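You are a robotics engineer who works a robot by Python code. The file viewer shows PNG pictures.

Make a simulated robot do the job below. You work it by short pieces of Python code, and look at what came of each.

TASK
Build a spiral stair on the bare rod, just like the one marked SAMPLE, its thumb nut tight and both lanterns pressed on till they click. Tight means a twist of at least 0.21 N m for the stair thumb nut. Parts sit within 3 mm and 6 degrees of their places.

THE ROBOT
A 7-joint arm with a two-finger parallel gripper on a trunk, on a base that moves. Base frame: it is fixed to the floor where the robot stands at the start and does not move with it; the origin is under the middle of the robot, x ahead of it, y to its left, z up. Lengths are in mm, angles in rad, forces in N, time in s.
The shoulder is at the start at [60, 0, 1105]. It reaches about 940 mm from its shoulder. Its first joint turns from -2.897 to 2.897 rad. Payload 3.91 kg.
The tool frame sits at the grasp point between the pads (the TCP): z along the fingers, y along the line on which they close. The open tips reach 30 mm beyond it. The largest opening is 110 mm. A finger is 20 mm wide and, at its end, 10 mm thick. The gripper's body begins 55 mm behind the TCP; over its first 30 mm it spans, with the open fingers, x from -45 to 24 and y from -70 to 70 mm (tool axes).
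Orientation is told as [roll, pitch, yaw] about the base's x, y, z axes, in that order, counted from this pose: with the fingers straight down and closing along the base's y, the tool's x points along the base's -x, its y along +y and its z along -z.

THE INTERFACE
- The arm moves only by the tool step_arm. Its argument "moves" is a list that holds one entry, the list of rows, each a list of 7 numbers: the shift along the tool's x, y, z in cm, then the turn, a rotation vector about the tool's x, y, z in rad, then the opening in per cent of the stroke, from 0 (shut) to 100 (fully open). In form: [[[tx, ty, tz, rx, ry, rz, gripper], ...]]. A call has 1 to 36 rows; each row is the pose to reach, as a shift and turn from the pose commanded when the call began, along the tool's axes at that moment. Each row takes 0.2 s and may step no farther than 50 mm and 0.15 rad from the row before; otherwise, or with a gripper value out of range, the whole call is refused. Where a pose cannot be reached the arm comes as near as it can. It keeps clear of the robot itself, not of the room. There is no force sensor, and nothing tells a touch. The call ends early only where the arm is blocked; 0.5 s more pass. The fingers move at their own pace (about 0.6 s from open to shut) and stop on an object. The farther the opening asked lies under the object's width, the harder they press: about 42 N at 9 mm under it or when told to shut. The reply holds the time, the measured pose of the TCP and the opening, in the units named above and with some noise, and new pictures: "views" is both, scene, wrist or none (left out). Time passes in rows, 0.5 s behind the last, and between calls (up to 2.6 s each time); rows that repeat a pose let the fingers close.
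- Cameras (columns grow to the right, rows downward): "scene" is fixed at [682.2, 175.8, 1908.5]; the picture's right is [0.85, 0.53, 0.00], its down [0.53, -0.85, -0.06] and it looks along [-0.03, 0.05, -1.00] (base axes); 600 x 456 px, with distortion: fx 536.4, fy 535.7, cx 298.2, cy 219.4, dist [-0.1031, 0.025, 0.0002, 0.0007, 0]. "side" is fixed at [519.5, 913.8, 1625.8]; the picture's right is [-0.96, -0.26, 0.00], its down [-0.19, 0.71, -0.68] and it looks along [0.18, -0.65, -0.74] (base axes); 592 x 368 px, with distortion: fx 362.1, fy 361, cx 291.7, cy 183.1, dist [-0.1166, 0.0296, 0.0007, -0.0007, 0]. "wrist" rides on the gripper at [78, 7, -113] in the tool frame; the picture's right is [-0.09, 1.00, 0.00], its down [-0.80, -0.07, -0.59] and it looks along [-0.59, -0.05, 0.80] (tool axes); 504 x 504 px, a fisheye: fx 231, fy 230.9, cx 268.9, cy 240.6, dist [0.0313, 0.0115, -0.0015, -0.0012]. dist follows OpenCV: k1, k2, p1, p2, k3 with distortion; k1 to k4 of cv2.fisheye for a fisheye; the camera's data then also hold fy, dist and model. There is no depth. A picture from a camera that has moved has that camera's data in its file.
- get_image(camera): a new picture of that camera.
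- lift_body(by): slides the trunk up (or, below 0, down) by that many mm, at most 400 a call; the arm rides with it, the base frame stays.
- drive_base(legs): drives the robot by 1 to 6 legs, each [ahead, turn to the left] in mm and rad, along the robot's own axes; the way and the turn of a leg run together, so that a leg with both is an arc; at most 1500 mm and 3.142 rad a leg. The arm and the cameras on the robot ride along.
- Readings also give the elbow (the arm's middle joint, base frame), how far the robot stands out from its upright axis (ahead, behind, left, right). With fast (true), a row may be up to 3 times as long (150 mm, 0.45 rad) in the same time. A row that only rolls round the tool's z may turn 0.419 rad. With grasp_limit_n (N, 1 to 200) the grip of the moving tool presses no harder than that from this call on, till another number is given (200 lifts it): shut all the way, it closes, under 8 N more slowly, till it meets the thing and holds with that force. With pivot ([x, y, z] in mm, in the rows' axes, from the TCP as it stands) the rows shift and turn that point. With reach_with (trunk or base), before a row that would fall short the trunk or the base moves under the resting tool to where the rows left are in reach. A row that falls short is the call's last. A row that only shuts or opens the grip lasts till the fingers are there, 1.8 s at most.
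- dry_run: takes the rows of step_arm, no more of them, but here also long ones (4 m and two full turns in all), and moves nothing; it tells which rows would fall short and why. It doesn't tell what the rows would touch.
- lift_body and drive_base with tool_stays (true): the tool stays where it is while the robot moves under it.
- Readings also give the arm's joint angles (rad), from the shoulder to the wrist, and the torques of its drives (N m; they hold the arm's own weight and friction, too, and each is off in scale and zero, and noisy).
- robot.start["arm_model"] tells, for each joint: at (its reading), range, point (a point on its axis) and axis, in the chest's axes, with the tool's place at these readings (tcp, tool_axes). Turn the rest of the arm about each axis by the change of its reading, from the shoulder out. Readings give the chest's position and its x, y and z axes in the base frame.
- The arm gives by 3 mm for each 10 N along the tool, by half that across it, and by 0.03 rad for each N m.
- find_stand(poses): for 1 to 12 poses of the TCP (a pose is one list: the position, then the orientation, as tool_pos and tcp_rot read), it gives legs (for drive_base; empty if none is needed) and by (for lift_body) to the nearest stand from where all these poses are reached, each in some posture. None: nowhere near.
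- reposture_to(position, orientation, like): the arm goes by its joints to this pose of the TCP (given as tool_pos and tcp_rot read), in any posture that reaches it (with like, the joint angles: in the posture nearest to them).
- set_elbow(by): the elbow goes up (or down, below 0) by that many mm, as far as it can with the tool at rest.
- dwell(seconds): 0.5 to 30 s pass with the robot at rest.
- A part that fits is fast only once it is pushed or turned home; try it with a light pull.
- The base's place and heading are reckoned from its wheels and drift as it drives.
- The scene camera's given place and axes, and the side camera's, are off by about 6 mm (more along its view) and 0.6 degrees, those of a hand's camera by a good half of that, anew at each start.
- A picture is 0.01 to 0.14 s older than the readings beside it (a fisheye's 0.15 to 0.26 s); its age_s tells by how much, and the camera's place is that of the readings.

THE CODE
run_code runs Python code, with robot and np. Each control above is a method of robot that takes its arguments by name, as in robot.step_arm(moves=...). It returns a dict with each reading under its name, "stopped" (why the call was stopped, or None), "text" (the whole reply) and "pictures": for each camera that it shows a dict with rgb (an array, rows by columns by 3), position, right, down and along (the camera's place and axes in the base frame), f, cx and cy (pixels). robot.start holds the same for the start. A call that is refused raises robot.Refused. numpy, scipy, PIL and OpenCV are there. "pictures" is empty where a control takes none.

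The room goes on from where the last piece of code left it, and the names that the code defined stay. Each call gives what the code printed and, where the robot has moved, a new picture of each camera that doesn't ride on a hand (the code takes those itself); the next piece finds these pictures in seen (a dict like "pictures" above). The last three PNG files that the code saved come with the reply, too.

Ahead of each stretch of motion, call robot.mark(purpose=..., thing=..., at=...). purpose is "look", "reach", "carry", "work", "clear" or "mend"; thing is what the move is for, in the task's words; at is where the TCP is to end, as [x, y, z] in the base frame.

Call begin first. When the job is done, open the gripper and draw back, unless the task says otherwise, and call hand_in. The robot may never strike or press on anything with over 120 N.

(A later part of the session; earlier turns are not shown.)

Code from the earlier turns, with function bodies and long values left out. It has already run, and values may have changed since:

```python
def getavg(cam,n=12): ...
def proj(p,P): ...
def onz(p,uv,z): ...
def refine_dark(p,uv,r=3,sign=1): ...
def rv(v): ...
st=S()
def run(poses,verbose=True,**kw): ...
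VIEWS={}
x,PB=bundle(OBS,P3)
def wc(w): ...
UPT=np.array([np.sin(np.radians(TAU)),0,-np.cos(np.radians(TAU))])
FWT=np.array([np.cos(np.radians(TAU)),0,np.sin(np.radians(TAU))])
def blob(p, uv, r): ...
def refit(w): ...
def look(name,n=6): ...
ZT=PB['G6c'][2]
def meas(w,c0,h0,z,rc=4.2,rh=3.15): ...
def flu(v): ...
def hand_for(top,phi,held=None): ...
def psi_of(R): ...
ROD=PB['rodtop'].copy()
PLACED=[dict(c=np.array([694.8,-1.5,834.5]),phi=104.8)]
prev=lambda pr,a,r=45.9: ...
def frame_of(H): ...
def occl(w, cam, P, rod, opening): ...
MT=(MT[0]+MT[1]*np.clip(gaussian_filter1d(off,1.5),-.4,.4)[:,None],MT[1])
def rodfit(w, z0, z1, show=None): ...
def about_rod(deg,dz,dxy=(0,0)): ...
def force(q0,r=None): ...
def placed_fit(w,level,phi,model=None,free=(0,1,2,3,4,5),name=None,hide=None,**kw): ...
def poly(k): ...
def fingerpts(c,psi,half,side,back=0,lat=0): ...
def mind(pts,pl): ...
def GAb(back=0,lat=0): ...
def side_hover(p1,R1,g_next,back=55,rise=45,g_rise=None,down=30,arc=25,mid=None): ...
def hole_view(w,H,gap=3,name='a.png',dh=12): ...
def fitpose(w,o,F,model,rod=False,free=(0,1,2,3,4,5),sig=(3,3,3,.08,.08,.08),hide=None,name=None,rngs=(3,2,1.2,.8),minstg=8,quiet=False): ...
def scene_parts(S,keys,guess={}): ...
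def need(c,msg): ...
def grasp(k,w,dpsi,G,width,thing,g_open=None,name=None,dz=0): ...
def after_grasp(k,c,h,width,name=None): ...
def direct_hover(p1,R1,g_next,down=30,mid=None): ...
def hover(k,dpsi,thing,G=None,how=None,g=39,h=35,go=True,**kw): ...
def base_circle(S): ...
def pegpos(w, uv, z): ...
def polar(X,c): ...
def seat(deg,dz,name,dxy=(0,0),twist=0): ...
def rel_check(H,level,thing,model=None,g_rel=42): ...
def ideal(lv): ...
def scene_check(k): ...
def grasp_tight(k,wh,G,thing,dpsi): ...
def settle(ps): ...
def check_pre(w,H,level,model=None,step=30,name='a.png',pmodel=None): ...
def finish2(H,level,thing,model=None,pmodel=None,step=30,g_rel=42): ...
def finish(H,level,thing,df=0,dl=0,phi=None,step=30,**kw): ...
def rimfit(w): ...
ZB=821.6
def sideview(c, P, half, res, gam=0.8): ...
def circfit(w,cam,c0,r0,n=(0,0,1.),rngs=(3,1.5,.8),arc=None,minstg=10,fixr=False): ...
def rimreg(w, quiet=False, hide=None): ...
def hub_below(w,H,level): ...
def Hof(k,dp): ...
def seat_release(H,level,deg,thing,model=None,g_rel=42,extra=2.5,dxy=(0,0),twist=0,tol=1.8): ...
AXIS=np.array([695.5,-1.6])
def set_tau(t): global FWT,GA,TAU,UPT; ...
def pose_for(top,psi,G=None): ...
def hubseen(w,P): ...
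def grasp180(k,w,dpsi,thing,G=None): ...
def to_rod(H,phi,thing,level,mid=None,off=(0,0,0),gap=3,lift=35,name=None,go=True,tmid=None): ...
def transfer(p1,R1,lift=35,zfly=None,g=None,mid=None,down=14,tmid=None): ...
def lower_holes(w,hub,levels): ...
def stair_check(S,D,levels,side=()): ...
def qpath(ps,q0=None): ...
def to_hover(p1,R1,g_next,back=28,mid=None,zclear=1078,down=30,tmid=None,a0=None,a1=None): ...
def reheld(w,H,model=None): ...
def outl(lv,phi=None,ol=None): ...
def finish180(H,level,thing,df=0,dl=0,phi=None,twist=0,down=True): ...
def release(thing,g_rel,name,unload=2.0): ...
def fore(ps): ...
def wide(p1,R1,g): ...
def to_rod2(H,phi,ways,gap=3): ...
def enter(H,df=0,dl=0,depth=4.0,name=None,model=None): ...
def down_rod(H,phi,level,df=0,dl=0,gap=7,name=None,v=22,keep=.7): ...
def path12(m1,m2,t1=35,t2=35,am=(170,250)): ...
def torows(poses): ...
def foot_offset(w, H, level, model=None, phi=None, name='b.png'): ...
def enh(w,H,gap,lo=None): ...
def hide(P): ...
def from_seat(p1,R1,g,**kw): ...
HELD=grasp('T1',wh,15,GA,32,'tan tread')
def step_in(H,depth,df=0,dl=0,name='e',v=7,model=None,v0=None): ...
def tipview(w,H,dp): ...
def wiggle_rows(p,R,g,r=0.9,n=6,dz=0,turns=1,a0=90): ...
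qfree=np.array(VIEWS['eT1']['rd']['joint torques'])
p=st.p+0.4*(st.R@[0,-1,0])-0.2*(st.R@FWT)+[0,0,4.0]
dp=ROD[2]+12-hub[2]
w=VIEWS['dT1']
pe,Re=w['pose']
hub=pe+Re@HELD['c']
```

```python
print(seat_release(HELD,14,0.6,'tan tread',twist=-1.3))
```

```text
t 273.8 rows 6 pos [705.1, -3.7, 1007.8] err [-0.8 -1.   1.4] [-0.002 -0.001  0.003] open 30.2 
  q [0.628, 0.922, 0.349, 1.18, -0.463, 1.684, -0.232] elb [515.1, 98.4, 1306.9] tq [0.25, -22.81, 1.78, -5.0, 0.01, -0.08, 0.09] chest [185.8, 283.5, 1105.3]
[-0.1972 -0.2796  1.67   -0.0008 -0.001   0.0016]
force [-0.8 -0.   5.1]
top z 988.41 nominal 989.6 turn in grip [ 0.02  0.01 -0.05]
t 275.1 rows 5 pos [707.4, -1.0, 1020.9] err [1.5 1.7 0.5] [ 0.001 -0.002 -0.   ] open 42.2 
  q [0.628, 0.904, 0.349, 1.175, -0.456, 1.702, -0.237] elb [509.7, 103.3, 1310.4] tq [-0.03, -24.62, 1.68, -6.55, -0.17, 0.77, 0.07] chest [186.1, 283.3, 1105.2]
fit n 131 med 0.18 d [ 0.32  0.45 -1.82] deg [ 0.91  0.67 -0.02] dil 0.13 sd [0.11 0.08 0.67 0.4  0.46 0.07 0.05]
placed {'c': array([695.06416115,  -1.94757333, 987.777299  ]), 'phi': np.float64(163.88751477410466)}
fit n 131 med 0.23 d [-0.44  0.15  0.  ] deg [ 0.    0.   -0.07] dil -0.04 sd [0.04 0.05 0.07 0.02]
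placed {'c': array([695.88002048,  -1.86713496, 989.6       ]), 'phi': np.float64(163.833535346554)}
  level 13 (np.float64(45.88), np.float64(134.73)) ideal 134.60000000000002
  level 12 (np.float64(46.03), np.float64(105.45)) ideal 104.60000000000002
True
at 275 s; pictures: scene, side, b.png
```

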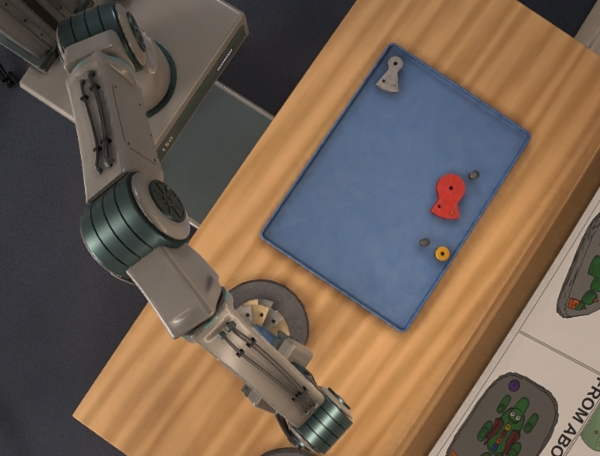

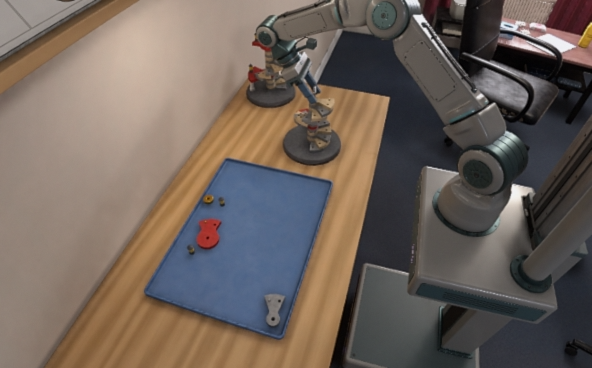

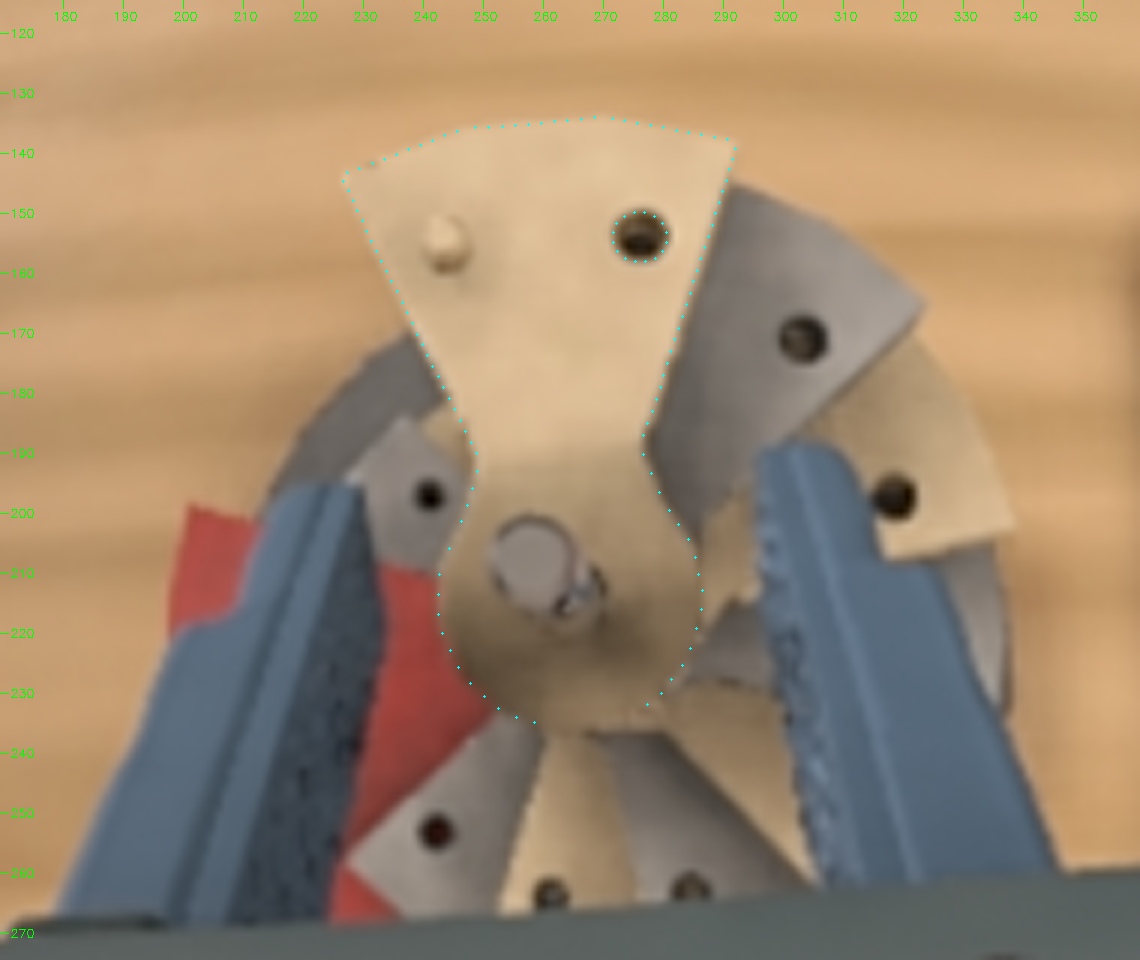

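```python
scene_check('G1');set_tau(40);G1G=GAb(1,.7)
ps=hover('G1',0,'grey tread',G=G1G,how=to_hover,g=34.5,h=16,back=20,zclear=1082,tmid=35,go=False);print(np.c_[np.array([p for p,_,_ in ps]),fore(ps),qpath(ps)[:,5]*100].round(0)[::2])
wh=hover('G1',0,'grey tread',G=G1G,how=to_hover,g=34.5,h=16,back=20,zclear=1082,tmid=35)
S_=getavg('scene',4);D_=getavg('side',4);stair_check(S_,D_,range(6,15))
c,h,d,a=meas(wh,PB['G1c'],PB['G1h'],ZT);print(c,d,a,flu(wh['pose'][1].T@(c-wh['pose'][0])),flu(G1G))
```

```text
scene G1 [-0.1 -0.   0. ] 45.8 0.3
21 every row is in reach ('forearm 219 body 76 fingers 21 ikerr 0.0', array([-0.88,  1.11,  0.01,  1.28, -0.43,  1.36, -0.44]))
[[ 714.   -3. 1046.  219.  832.   -5. 1214.  175.]
 [ 718.   57. 1080.  264.  835.   72. 1248.  172.]
 [ 706.  145. 1077.  306.  817.  185. 1245.  160.]
 [ 695.  232. 1071.  373.  795.  295. 1238.  153.]
 [ 684.  318. 1050.  448.  769.  402. 1217.  147.]
 [ 673.  399. 1016.  516.  741.  500. 1181.  141.]
 [ 663.  476.  973.  572.  711.  591. 1136.  138.]
 [ 653.  551.  928.  620.  680.  677. 1088.  137.]
 [ 644.  623.  882.  666.  649.  754. 1040.  139.]
 [ 643.  627.  856.  671.  648.  759. 1013.  136.]
 [ 643.  627.  852.  673.  648.  759. 1009.  135.]]
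21 every row is in reach ('forearm 219 body 76 fingers 21 ikerr 0.0', array([-0.88,  1.11,  0.01,  1.28, -0.43,  1.36, -0.44]))
t 279.6 rows 21 pos [644.6, 628.0, 852.6] err [1.6 0.9 0.3] [-0.004  0.    -0.006] open 34.9 
  q [-0.538, 1.22, 0.632, 1.271, -0.918, 1.588, -0.159] elb [553.8, 486.6, 1207.3] tq [-0.1, -25.07, 3.83, -4.49, -0.16, 0.81, 0.05] chest [185.9, 282.7, 1106.0]
6 [ 0.4 -0.2] [45.18, 254.92] ideal 254.6 
7 [0.1 0.1] [45.36, 315.51] ideal 314.6 
8 [-0.4  0.4] [45.19, 345.92] ideal 344.6 
9 [-0.8  0.5] [45.45, 16.39] ideal 14.6 
10 [-0.8  0.6] [46.36, 46.52] ideal 44.6 
11 [-0.9  0.6] [47.03, 76.09] ideal 74.6 
12 [-0.9  0.4] [47.3, 105.3] ideal 104.6 
13 [-0.5  0.5] [47.16, 133.93] ideal 134.6 
14 [-0.2  1.4] [46.74, 162.02] ideal 164.6 
[642.12519691 614.18247111 817.36708569] 46.0232380619914 -91.92958735313944 [ 13.25590873  -1.37561148 -35.82866748] [ 13.28985053  -0.7        -18.90920939]
at 280 s; pictures: scene, side, c.png
```

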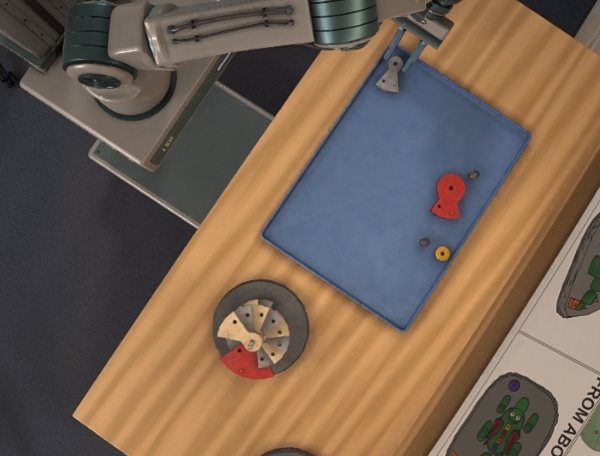

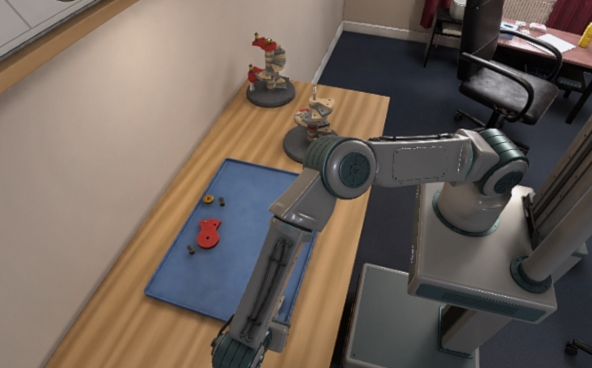

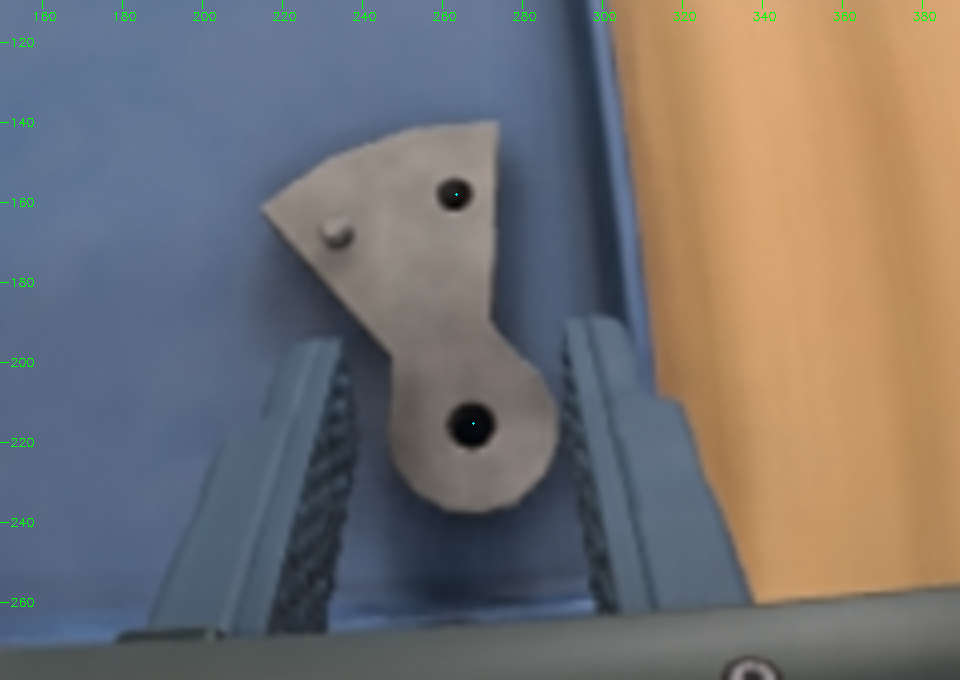

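```python
HELD=grasp_tight('G1',wh,G1G,'grey tread',0)
ps=to_rod(HELD,194.0,'grey tread',15,go=False);print(np.c_[np.array([p for p,_,_ in ps]),fore(ps),[psi_of(R) for _,R,_ in ps],qpath(ps)[:,5]*100].round(0)[::2])
```

```text
seen [642.13 614.18 817.37] 46.02 -91.93
move [ -0.75   0.   -16.78]
t 281.4 rows 6 pos [642.5, 628.1, 836.1] err [0.2 1.  0.6] [ 0.    -0.     0.004] open 29.9 
  q [-0.546, 1.248, 0.62, 1.262, -0.929, 1.567, -0.159] elb [555.1, 485.8, 1195.7] tq [0.33, -25.89, 3.74, -3.86, -0.2, 0.72, 0.07] chest [185.9, 282.7, 1106.0]
plane from scale -18.11 from arm -18.94
expected [ 13.11  -0.29 -18.94] [ 59.13  -0.38 -18.97] held [ 13.79  -0.19 -18.52] [ 59.81  -0.49 -18.52] corner z 1.53
21 every row is in reach ('forearm 238 body 89 fingers 11 ikerr 0.1', array([ 0.26,  0.84, -0.23,  1.16, -0.27,  1.69, -0.69]))
[[ 642.  627.  853.  618.  647.  759. 1010.  268.  151.]
 [ 648.  576.  908.  612.  666.  707. 1065.  262.  144.]
 [ 655.  506.  960.  589.  692.  633. 1117.  254.  141.]
 [ 663.  436. 1011.  557.  717.  556. 1168.  246.  144.]
 [ 671.  360. 1055.  504.  743.  470. 1212.  237.  148.]
 [ 679.  278. 1085.  436.  769.  375. 1242.  227.  153.]
 [ 689.  192. 1097.  363.  794.  271. 1254.  217.  157.]
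 [ 698.  105. 1095.  298.  816.  164. 1252.  207.  161.]
 [ 707.   18. 1092.  261.  834.   55. 1249.  196.  171.]
 [ 709.    2. 1071.  241.  837.   34. 1228.  194.  170.]
 [ 709.    2. 1067.  238.  837.   34. 1224.  194.  170.]]
at 281 s; pictures: scene, side, b.png
```

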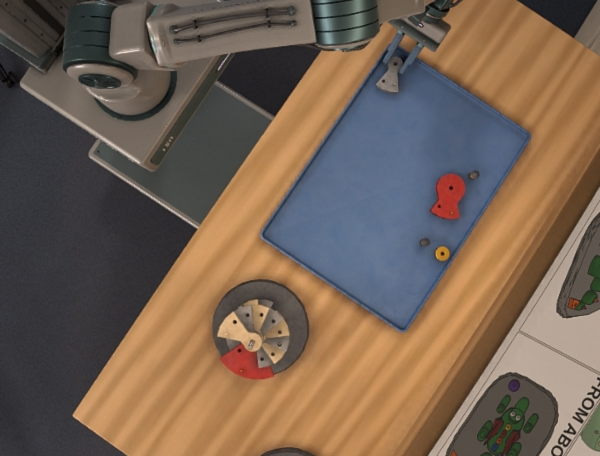

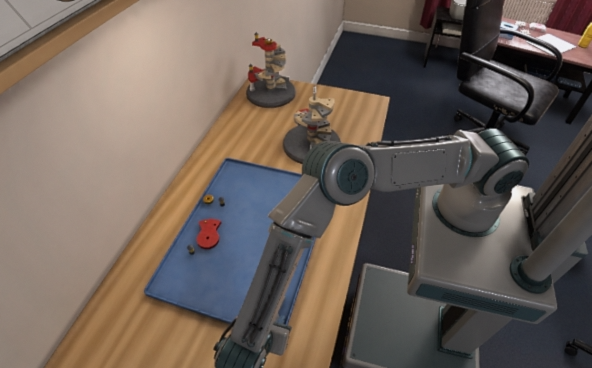

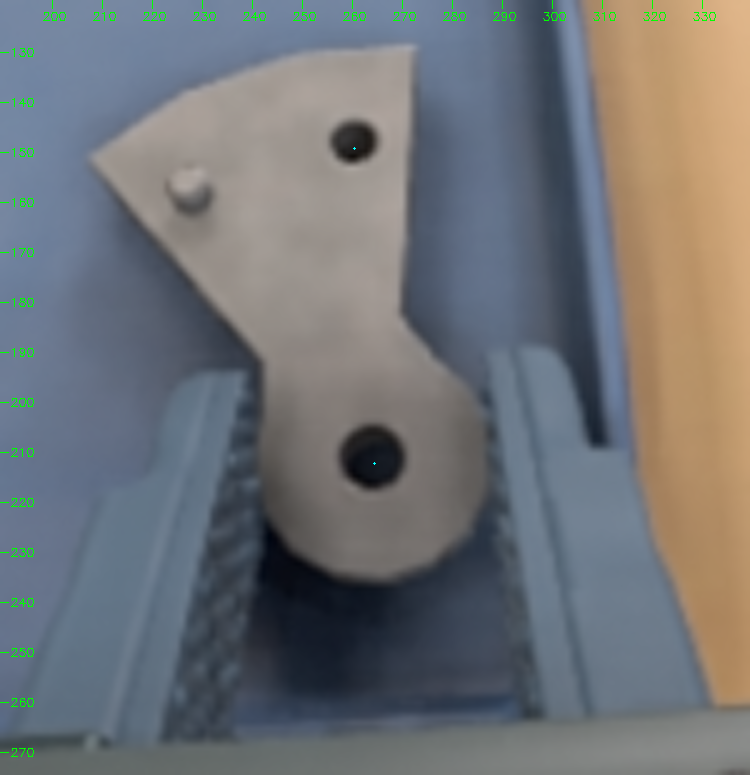

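```python
PLACED[-1]['phi']=163.6
w=to_rod(HELD,194.0,'grey tread',15)
```

```text
21 every row is in reach ('forearm 238 body 89 fingers 11 ikerr 0.1', array([ 0.26,  0.84, -0.23,  1.16, -0.27,  1.69, -0.69]))
t 285.8 rows 21 pos [710.9, 2.5, 1069.4] err [2.  0.9 2. ] [ 0.003 -0.001  0.002] open 29.9 
  q [0.567, 0.853, 0.36, 1.164, -0.599, 1.799, -0.452] elb [511.4, 122.0, 1328.9] tq [1.06, -25.33, 1.27, -6.11, -0.52, 0.7, 0.04] chest [186.7, 284.1, 1105.9]
[ 1.3867  1.3292  1.6013  0.0029 -0.0013  0.0028]
hub at [ 696.61   -0.64 1049.99] axis by pose: fwd 1.31 left 0.65
at 286 s; pictures: scene, side, a.png
```

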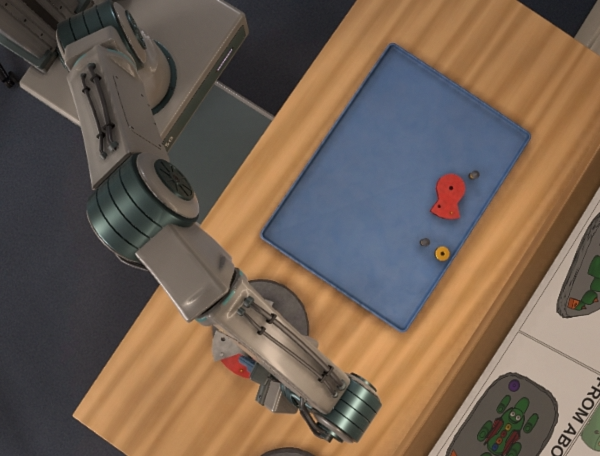

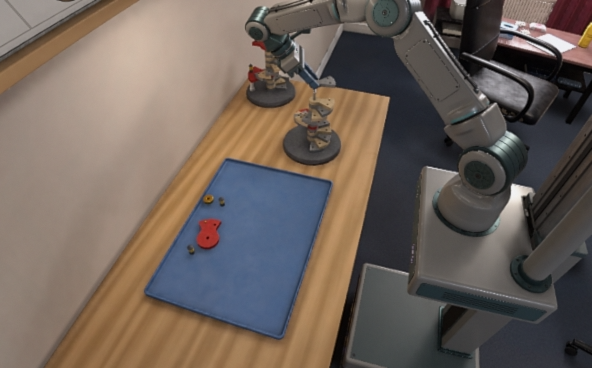

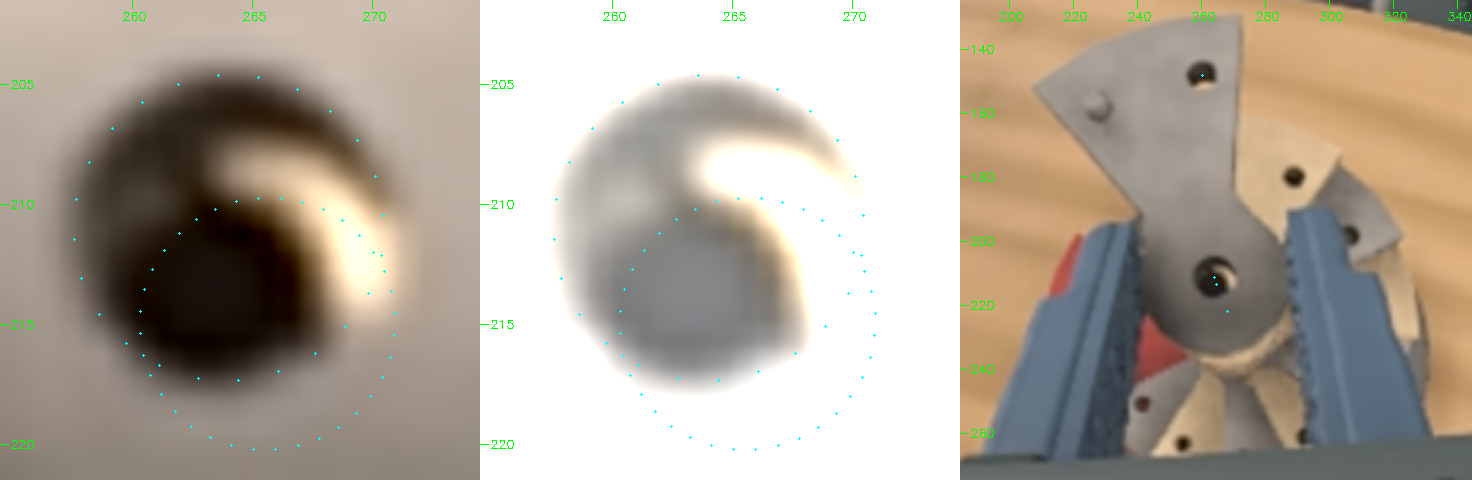

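```python
w=step_in(HELD,17,df=0.6,dl=1.2,v0=5)
```

```text
t 287.3 rows 6 pos [708.1, 0.9, 1047.5] err [-0.5  0.6  0.9] [ 0.003 -0.001  0.002] open 29.9 
  q [0.571, 0.874, 0.353, 1.187, -0.602, 1.759, -0.438] elb [515.7, 118.7, 1322.0] tq [0.12, -24.41, 1.47, -6.17, -0.46, 0.77, 0.09] chest [186.5, 284.1, 1105.9]
devs [-0.2178  0.3743  1.1522  0.0025 -0.001   0.0029] force [-0.1 -0.8 -0. ] hub [ 695.1    -2.63 1028.84] depth 17.3
fit n 121 med 0.18 d [ 1.09  0.52 -2.66] deg [-0.45 -0.68 -0.12] dil -0.14 sd [0.16 0.08 0.64 0.3  0.46 0.1  0.04]
at 287 s; pictures: scene, side, a.png
```

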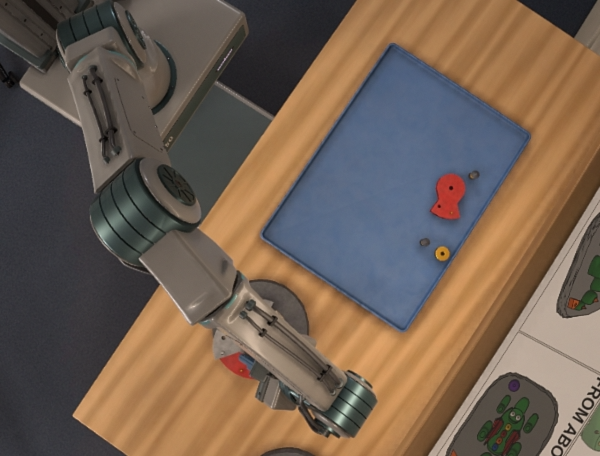

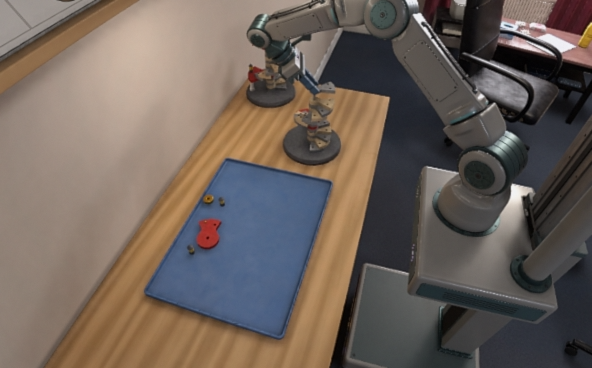

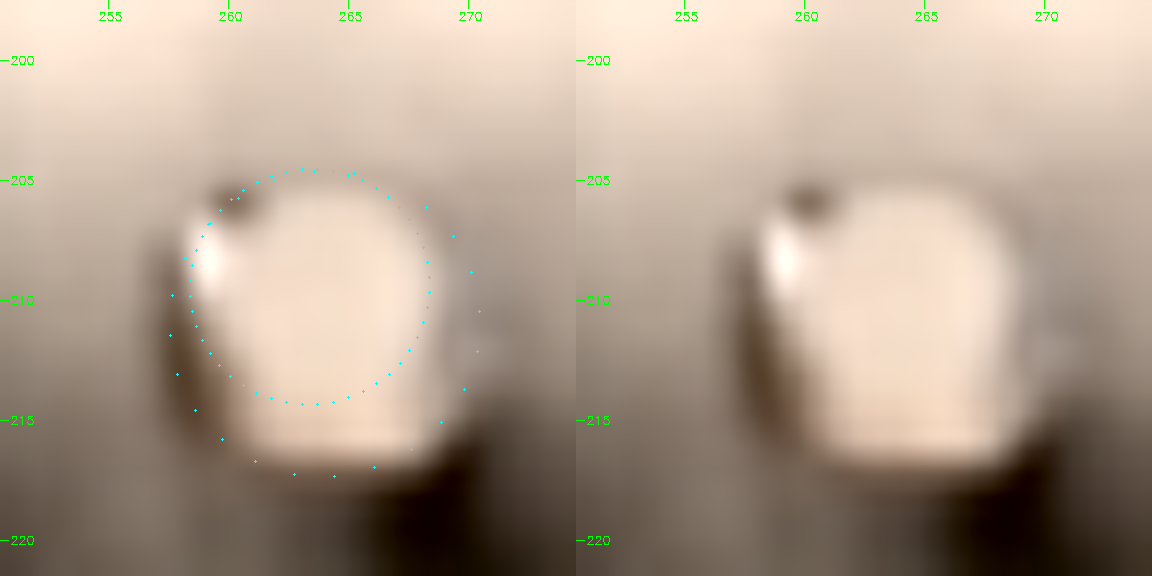

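```python
def over_ledge(H,thing,df=0,dl=0,d0=21.5,d1=25,r=0.8,name='f',model=None):
    q0=np.array(st.last['joint torques']);A=st.p+df*(st.R@FWT)+dl*(st.R@[0,-1,0])
    z=lambda d:A[2]+(ROD[2]+12-d-1.0)-(A+st.R@H['c'])[2]
    p0=np.array([*A[:2],z(d0)]);p1=np.array([*A[:2],z(d1)])
    robot.mark(purpose='work',thing=thing,at=[float(v) for v in p1])
    run([((A+p0)/2,st.R,st.g),(p0,st.R,st.g)]+wiggle_rows(p0,st.R,st.g,r=r,dz=p1[2]-p0[2])+[(p1,st.R,st.g)])
    w=look(name+H['k'],12);pe,Re=w['pose'];hub=pe+Re@H['c'];dp=ROD[2]+12-hub[2];f=force(q0)
    print('devs',w['devs'][:3].mean(0).round(4),'force',f.round(1),'hub',hub.round(2),'depth %.1f'%dp)
    o,F=frame_of(H);fitpose(w,o,F,model or MT,rod=True,sig=(3,3,3,.02,.02,.08));tipview(w,H,dp);return dp,f
dp,f=over_ledge(HELD,'grey tread',df=-0.4,dl=-0.5)
```

```text
t 289.2 rows 9 pos [708.0, 2.8, 1043.6] err [-0.9  1.9  4.9] [-0.001  0.003  0.003] open 29.9 
  q [0.564, 0.885, 0.347, 1.182, -0.602, 1.761, -0.435] elb [518.6, 115.8, 1320.1] tq [1.12, -17.99, 0.91, -4.48, 0.16, -0.93, 0.05] chest [184.4, 284.2, 1105.4]
devs [-0.15    1.188   5.1921  0.      0.0043  0.0023] force [-0.5  1.4 11.7] hub [ 695.3    -1.42 1024.18] depth 22.0
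fit n 125 med 0.22 d [-0.78 -0.08  2.14] deg [-0.81  0.03 -0.04] dil -0.56 sd [0.16 0.08 0.73 0.29 0.46 0.08 0.05]
at 289 s; pictures: scene, side, a.png
```

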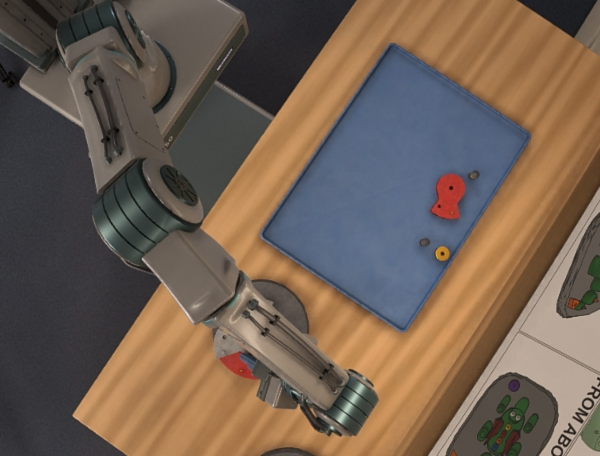

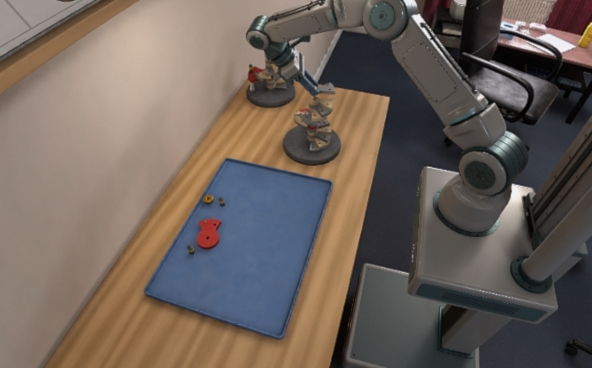

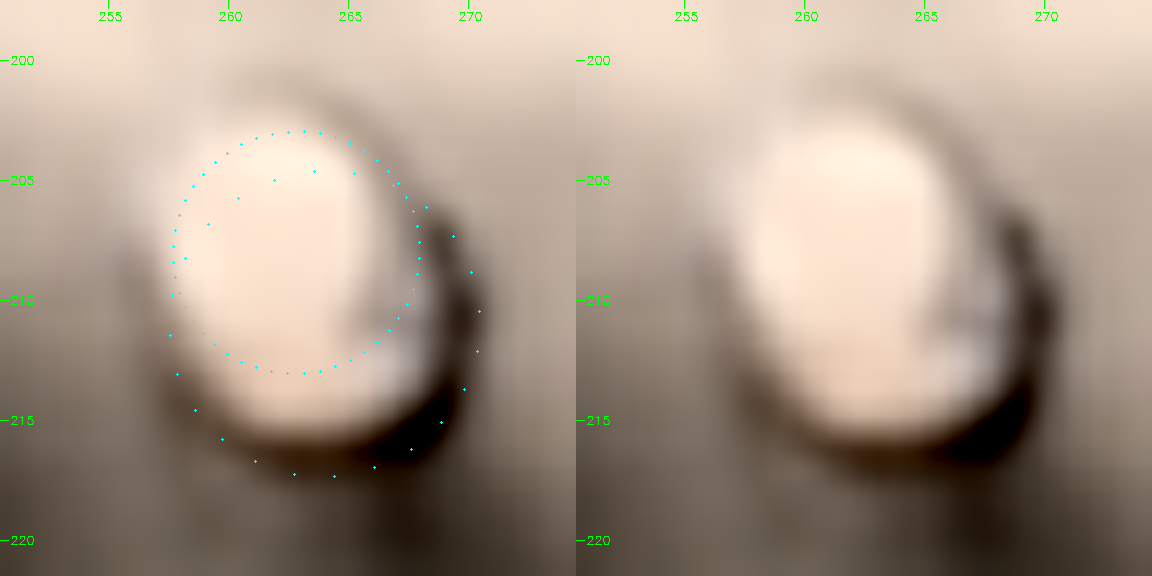

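```python
def rewiggle(H,thing,df,dl,up,qfree,r=0.9,name='f2',a0=90):
    p=st.p+dl*(st.R@[0,-1,0])+df*(st.R@FWT)+[0,0,up]
    robot.mark(purpose='work',thing=thing,at=[float(v) for v in p])
    run([(p,st.R,st.g)]+wiggle_rows(p,st.R,st.g,r=r,a0=a0)+[(p,st.R,st.g)])
    w=look(name+H['k'],12);pe,Re=w['pose'];hub=pe+Re@H['c'];dp=ROD[2]+12-hub[2];f=force(qfree)
    print('devs',w['devs'][:3].mean(0).round(4),'force',f.round(1),'hub',hub.round(2),'depth %.1f'%dp);tipview(w,H,dp);return dp,f
dp,f=rewiggle(HELD,'grey tread',0.3,0.5,1.8,np.array(VIEWS['eG1']['rd']['joint torques']),a0=60)
```

```text
t 291.2 rows 8 pos [708.0, 2.6, 1043.7] err [-0.7  2.3  3.2] [0.001 0.003 0.002] open 29.9 
  q [0.564, 0.885, 0.347, 1.18, -0.602, 1.763, -0.436] elb [519.4, 117.4, 1319.0] tq [-0.23, -19.81, 1.13, -5.26, 0.04, -0.82, 0.06] chest [184.4, 284.0, 1105.3]
devs [0.0709 1.5545 3.1146 0.0008 0.0046 0.0016] force [-2.3  0.8  8.7] hub [ 695.29   -1.68 1024.45] depth 21.7
at 291 s; pictures: scene, side, a.png
```

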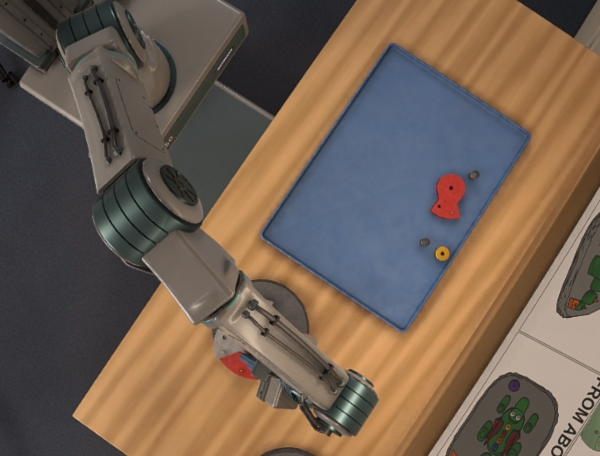

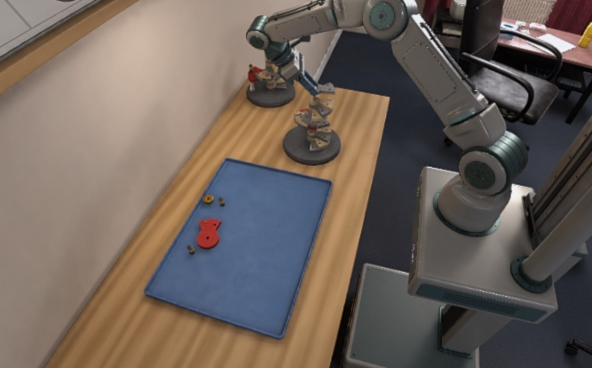

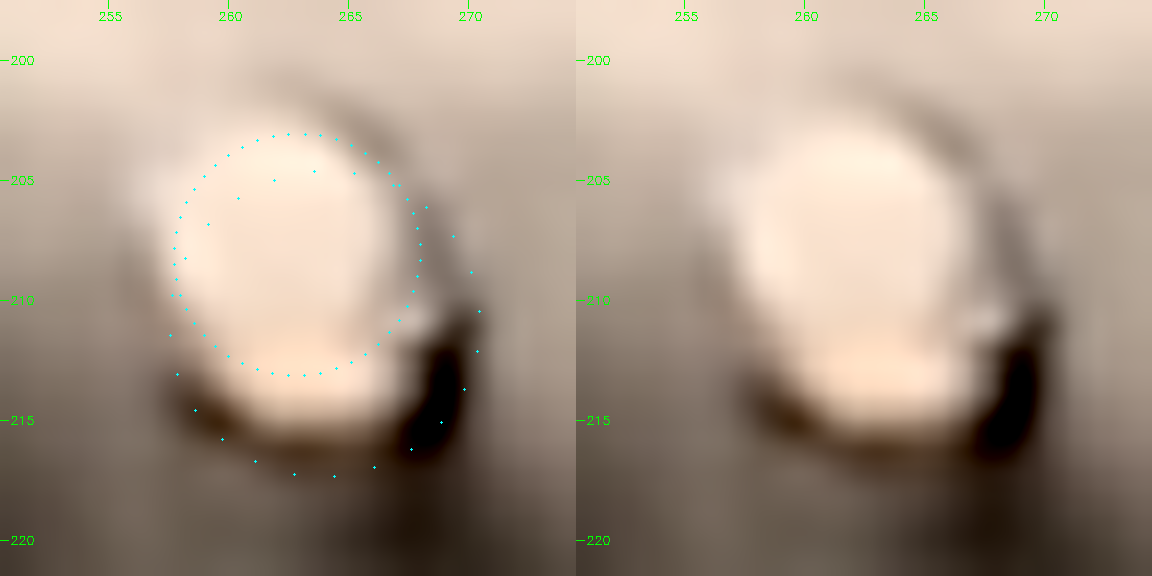

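```python
def nudge(H,thing,df,dl,up,qfree,name='f3'):
    p=st.p+dl*(st.R@[0,-1,0])+df*(st.R@FWT)+[0,0,up]
    robot.mark(purpose='work',thing=thing,at=[float(v) for v in p])
    run([((p+st.p)/2,st.R,st.g),(p,st.R,st.g)])
    w=look(name+H['k'],12);pe,Re=w['pose'];hub=pe+Re@H['c'];dp=ROD[2]+12-hub[2];f=force(qfree)
    print('devs',w['devs'][:3].mean(0).round(4),'force',f.round(1),'hub',hub.round(2),'depth %.1f'%dp);tipview(w,H,dp);return dp,f
dp,f=nudge(HELD,'grey tread',1.1,0.7,0.3,np.array(VIEWS['eG1']['rd']['joint torques']))
```

```text
t 291.6 rows 2 pos [708.0, 2.6, 1043.7] err [0.2 3.2 2.9] [0.001 0.003 0.004] open 29.9 
  q [0.564, 0.883, 0.347, 1.182, -0.6, 1.759, -0.436] elb [516.2, 118.6, 1317.5] tq [1.19, -19.78, 1.09, -4.6, -0.05, -0.71, 0.05] chest [184.6, 284.1, 1105.4]
devs [1.0588 2.6316 3.3972 0.0013 0.0029 0.0027] force [-0.6  1.5  9.7] hub [ 695.15   -1.84 1024.86] depth 21.3
at 292 s; pictures: scene, side, a.png
```

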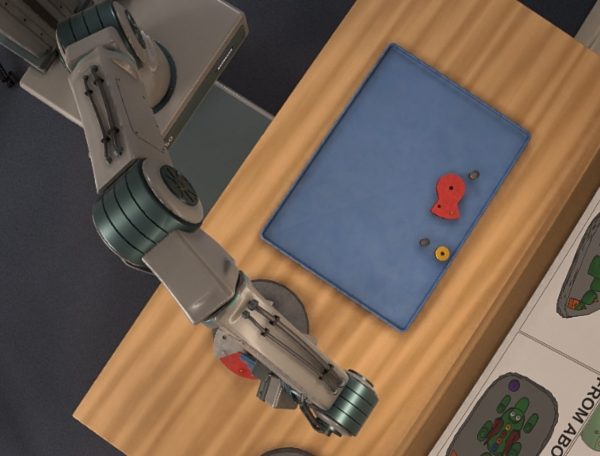

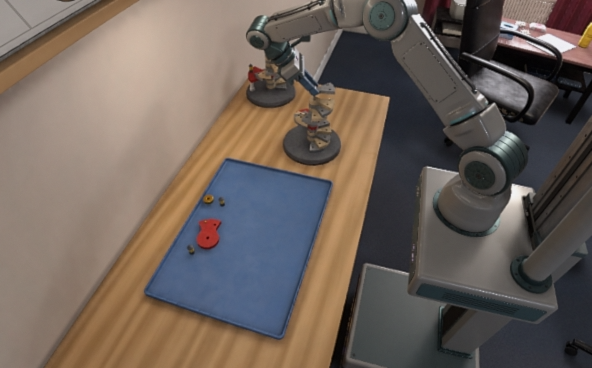

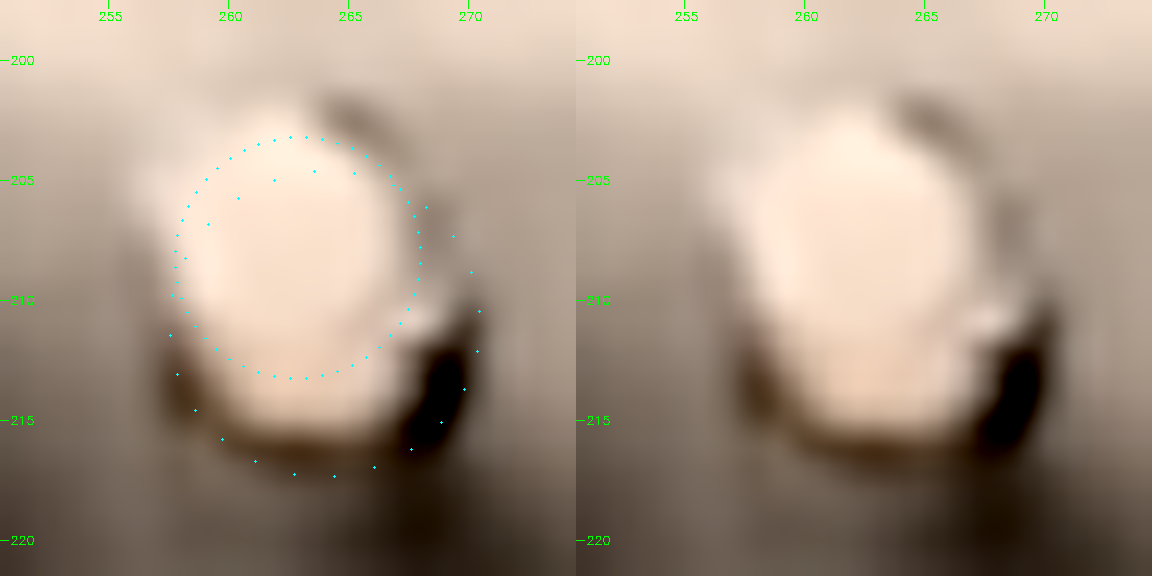

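```python
p=st.p.copy();qf=np.array(VIEWS['eG1']['rd']['joint torques'])
robot.mark(purpose='work',thing='grey tread',at=[float(v) for v in p])
run([(p+[0,0,1.2],st.R,st.g),(p+[0,0,2.0],st.R,st.g),(p+[0,0,2.0],st.R,st.g),(p+[0.3,0.5,0.6],st.R,st.g),(p+[0.5,0.9,-0.5],st.R,st.g)])
w=look('f4G1',12);pe,Re=w['pose'];hub=pe+Re@HELD['c'];dp=ROD[2]+12-hub[2];f=force(qf)
print('devs',w['devs'][:3].mean(0).round(4),'force',f.round(1),'hub',hub.round(2),'depth %.1f'%dp);tipview(w,HELD,dp)
```

```text
t 292.7 rows 5 pos [707.8, 2.3, 1043.7] err [-0.5  2.   3.4] [ 0.004 -0.002  0.002] open 29.9 
  q [0.567, 0.88, 0.347, 1.187, -0.599, 1.756, -0.436] elb [514.1, 118.7, 1321.6] tq [0.76, -21.03, 0.84, -4.21, -0.15, -0.08, 0.1] chest [184.9, 284.0, 1105.4]
devs [ 0.3959  1.023   3.9964  0.0031 -0.0005  0.0019] force [1.2 0.6 7.6] hub [ 695.28   -2.13 1024.77] depth 21.4
at 293 s; pictures: scene, side, a.png
```

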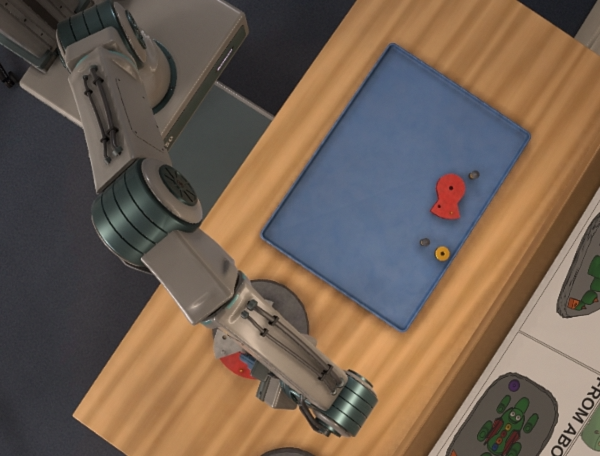

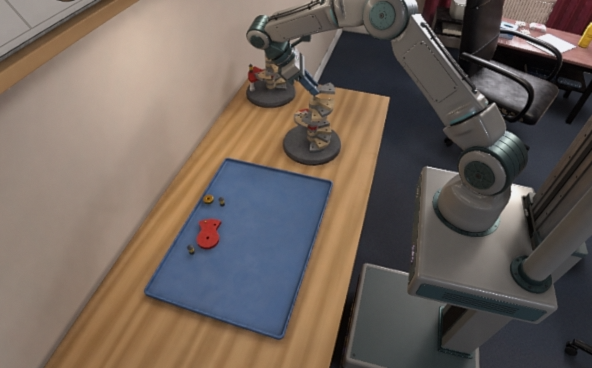

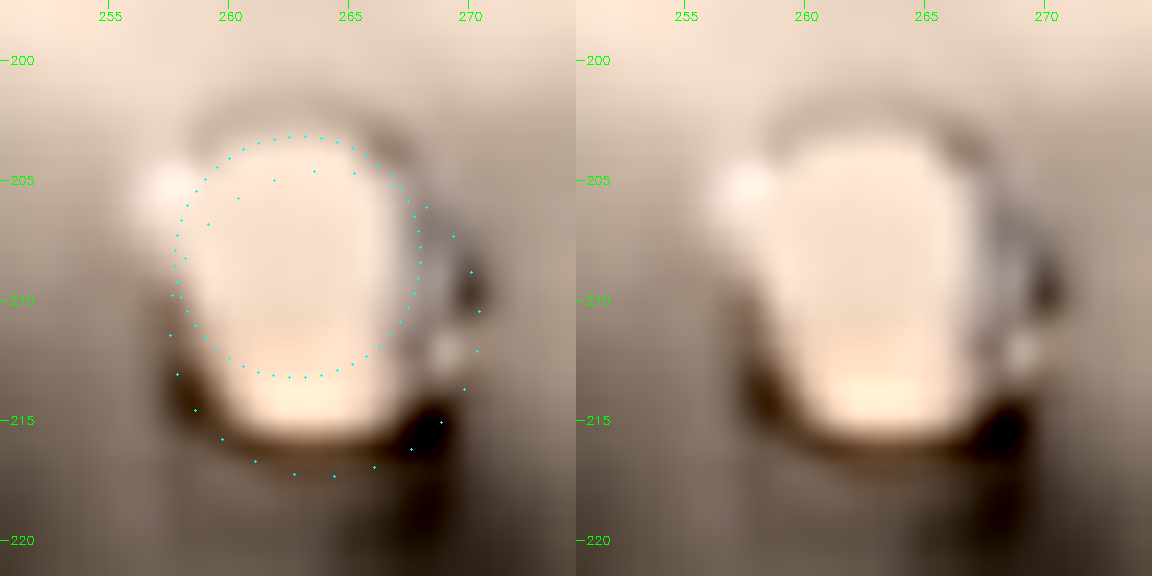

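```python
def rock(H,thing,dirf,dirl,push,qfree,deg=2.5,down=1.5,back=.5,name='f5'):
    f=st.R@FWT;l=st.R@[0,-1,0];d=dirf*f+dirl*l;d/=np.linalg.norm(d);ax=np.cross(d,[0,0,1.]);c=st.p+st.R@(H['c']-12*UPT)
    def P(a,s,z): Q=rv(ax*np.radians(a));return (c+Q@(st.p-c)+s*d+[0,0,z],Q@st.R,st.g)
    ps=[P(deg*.6,0,0),P(deg,push*.3,0),P(deg,push*.7,0),P(deg,push,0),P(deg*.5,push,-down/2),P(0,push*back,-down)]
    robot.mark(purpose='work',thing=thing,at=[float(v) for v in ps[-1][0]]);run(ps)
    w=look(name+H['k'],12);pe,Re=w['pose'];hub=pe+Re@H['c'];dp=ROD[2]+12-hub[2];F_=force(qfree)
    print('devs',w['devs'][:3].mean(0).round(4),'force',F_.round(1),'hub',hub.round(2),'depth %.1f'%dp);tipview(w,H,dp);return dp,F_
print(rv(np.cross([1.,0,0],[0,0,1.])*.04)@[1,0,0])
dp,f=rock(HELD,'grey tread',1,.3,1.6,qf)
```

```text
[0.99920011 0.         0.03998933]
t 294.3 rows 6 pos [707.9, 1.7, 1039.4] err [0.3 1.8 0.6] [ 0.002  0.005 -0.   ] open 29.9 
  q [0.579, 0.892, 0.372, 1.189, -0.616, 1.758, -0.419] elb [516.6, 117.1, 1316.3] tq [0.61, -25.12, 1.62, -5.98, -0.48, 0.67, 0.05] chest [185.5, 282.6, 1105.5]
devs [ 0.8918  1.4818  0.3654  0.0007  0.0053 -0.001 ] force [-0.1  0.3  0.2] hub [ 694.86   -2.22 1020.59] depth 25.6
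at 294 s; pictures: scene, side, a.png
```

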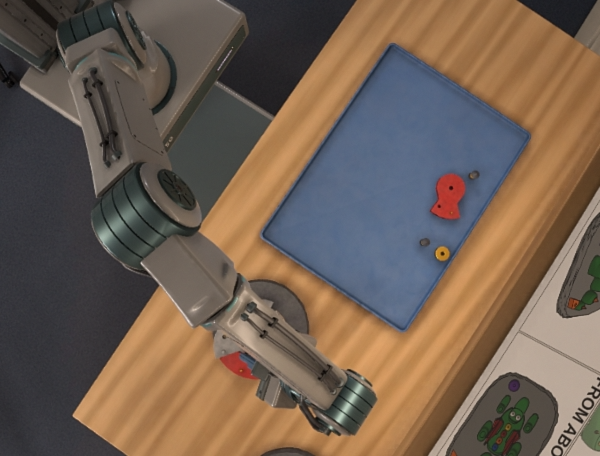

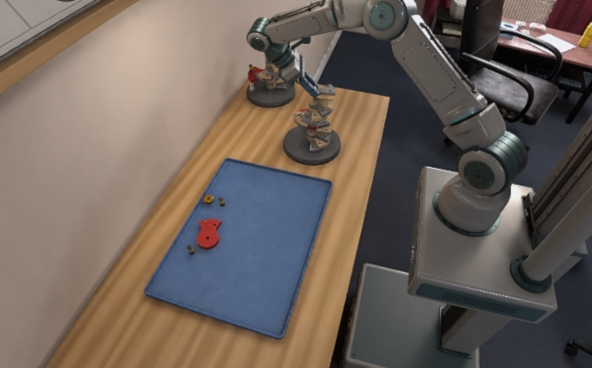

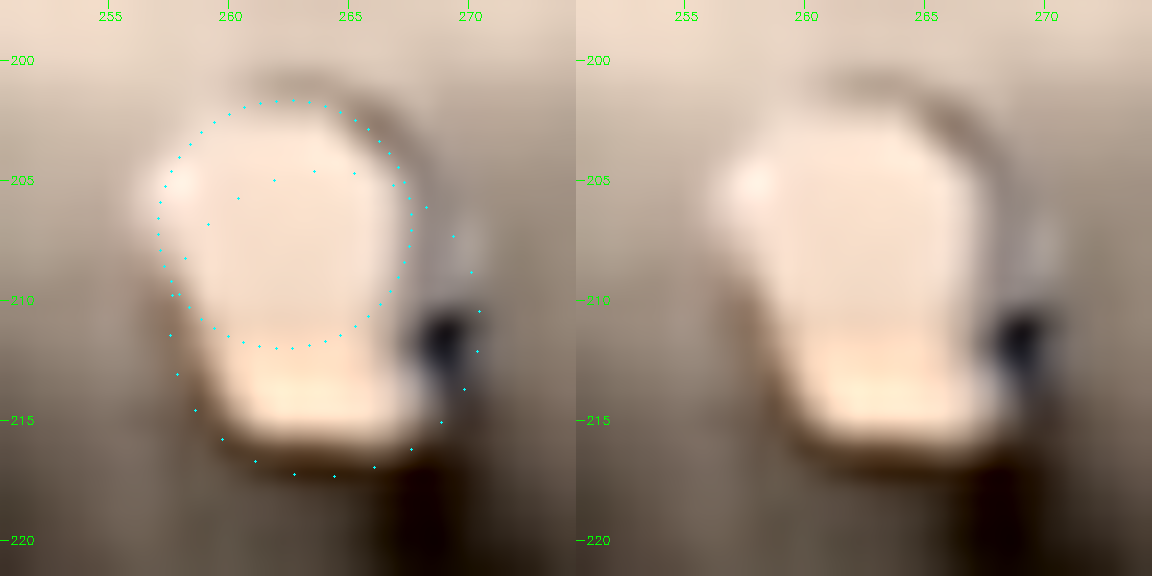

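```python
robot.mark(purpose='carry',thing='grey tread',at=[float(v) for v in hand_for([*AXIS,ZB+180],ideal(15),HELD)[0]])
print(finish(HELD,15,'grey tread'))
```

```text
4 ('forearm 205 body 57 fingers 9 ikerr 0.0', array([ 0.4 ,  0.87,  0.04,  1.2 , -0.43,  1.66, -0.54]))
t 295.4 rows 4 pos [708.8, 1.7, 1026.3] err [0.5 0.9 0.2] [ 0.     0.005 -0.003] open 29.9 
  q [0.578, 0.906, 0.367, 1.197, -0.616, 1.737, -0.41] elb [519.5, 114.0, 1312.3] tq [0.21, -24.57, 1.59, -5.98, -0.45, 0.78, 0.08] chest [185.4, 282.6, 1105.5]
[ 0.3314  0.5673  0.2445  0.0003  0.0051 -0.0034]
hub at [ 695.07   -1.99 1007.78] hole at [ 650.4   -13.09 1007.95]
held 6dof: fit n 130 med 0.24 d [-0.15  0.01 -0.82] deg [-0.34 -1.17  0.46] dil -0.2 sd [0.13 0.07 0.58 0.3  0.42 0.09 0.04]
held flat: fit n 132 med 0.25 d [-0.08  0.01  0.  ] deg [0.   0.   0.48] dil -0.18 sd [0.04 0.05 0.09 0.03]
held phi 194.44 ideal 194.6 hub [ 695.11   -1.99 1007.78]
prev: fit n 53 med 0.17 d [ 0.03  0.01 -2.51] deg [ 0.    0.   -0.01] dil 0.04 sd [0.09 0.08 0.23 0.12 0.04]
{'c': array([695.07474453,  -1.99238042, 987.09492398]), 'phi': np.float64(163.5878664061924)}
mismatch in tread axes [ -0.05  -0.66 -20.86]
t 296.7 rows 5 pos [709.3, 2.0, 1020.3] err [1.  1.3 2.7] [-0.002  0.003  0.003] open 29.9 
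  q [0.576, 0.913, 0.363, 1.203, -0.616, 1.723, -0.403] elb [521.7, 113.1, 1308.8] tq [0.31, -23.23, 1.69, -5.52, -0.11, 0.18, 0.1] chest [185.3, 282.8, 1105.6]
[ 0.6666  0.8827  2.2542 -0.0012  0.0027  0.002 ]
force [-0.8 -0.1  3.4]
top z 1000.8 nominal 1001.6 turn in grip [ 0.16 -0.12 -0.11]
t 297.9 rows 5 pos [708.6, 2.2, 1032.1] err [0.3 1.5 0.5] [0.001 0.    0.001] open 42.0 
  q [0.578, 0.895, 0.365, 1.196, -0.611, 1.74, -0.415] elb [517.5, 117.8, 1315.6] tq [0.22, -24.48, 1.51, -6.19, -0.34, 0.76, 0.07] chest [185.4, 282.6, 1105.5]
fit n 128 med 0.16 d [1.32 0.13 1.18] deg [ 0.25  0.54 -0.4 ] dil -0.13 sd [0.18 0.08 0.68 0.32 0.46 0.09 0.04]
placed {'c': array([ 694.24922529,   -2.03725261, 1002.77523813]), 'phi': np.float64(193.3714825748302)}
fit n 124 med 0.18 d [1.66 0.21 0.  ] deg [ 0.    0.   -0.36] dil -0.08 sd [0.04 0.06 0.08 0.02]
placed {'c': array([ 693.94180974,   -2.20147282, 1001.6       ]), 'phi': np.float64(193.4128362859997)}
  level 14 (np.float64(46.04), np.float64(163.7)) ideal 164.60000000000002
  level 13 (np.float64(46.56), np.float64(134.26)) ideal 134.60000000000002
True
at 298 s; pictures: scene, side, a.png, b.png
```

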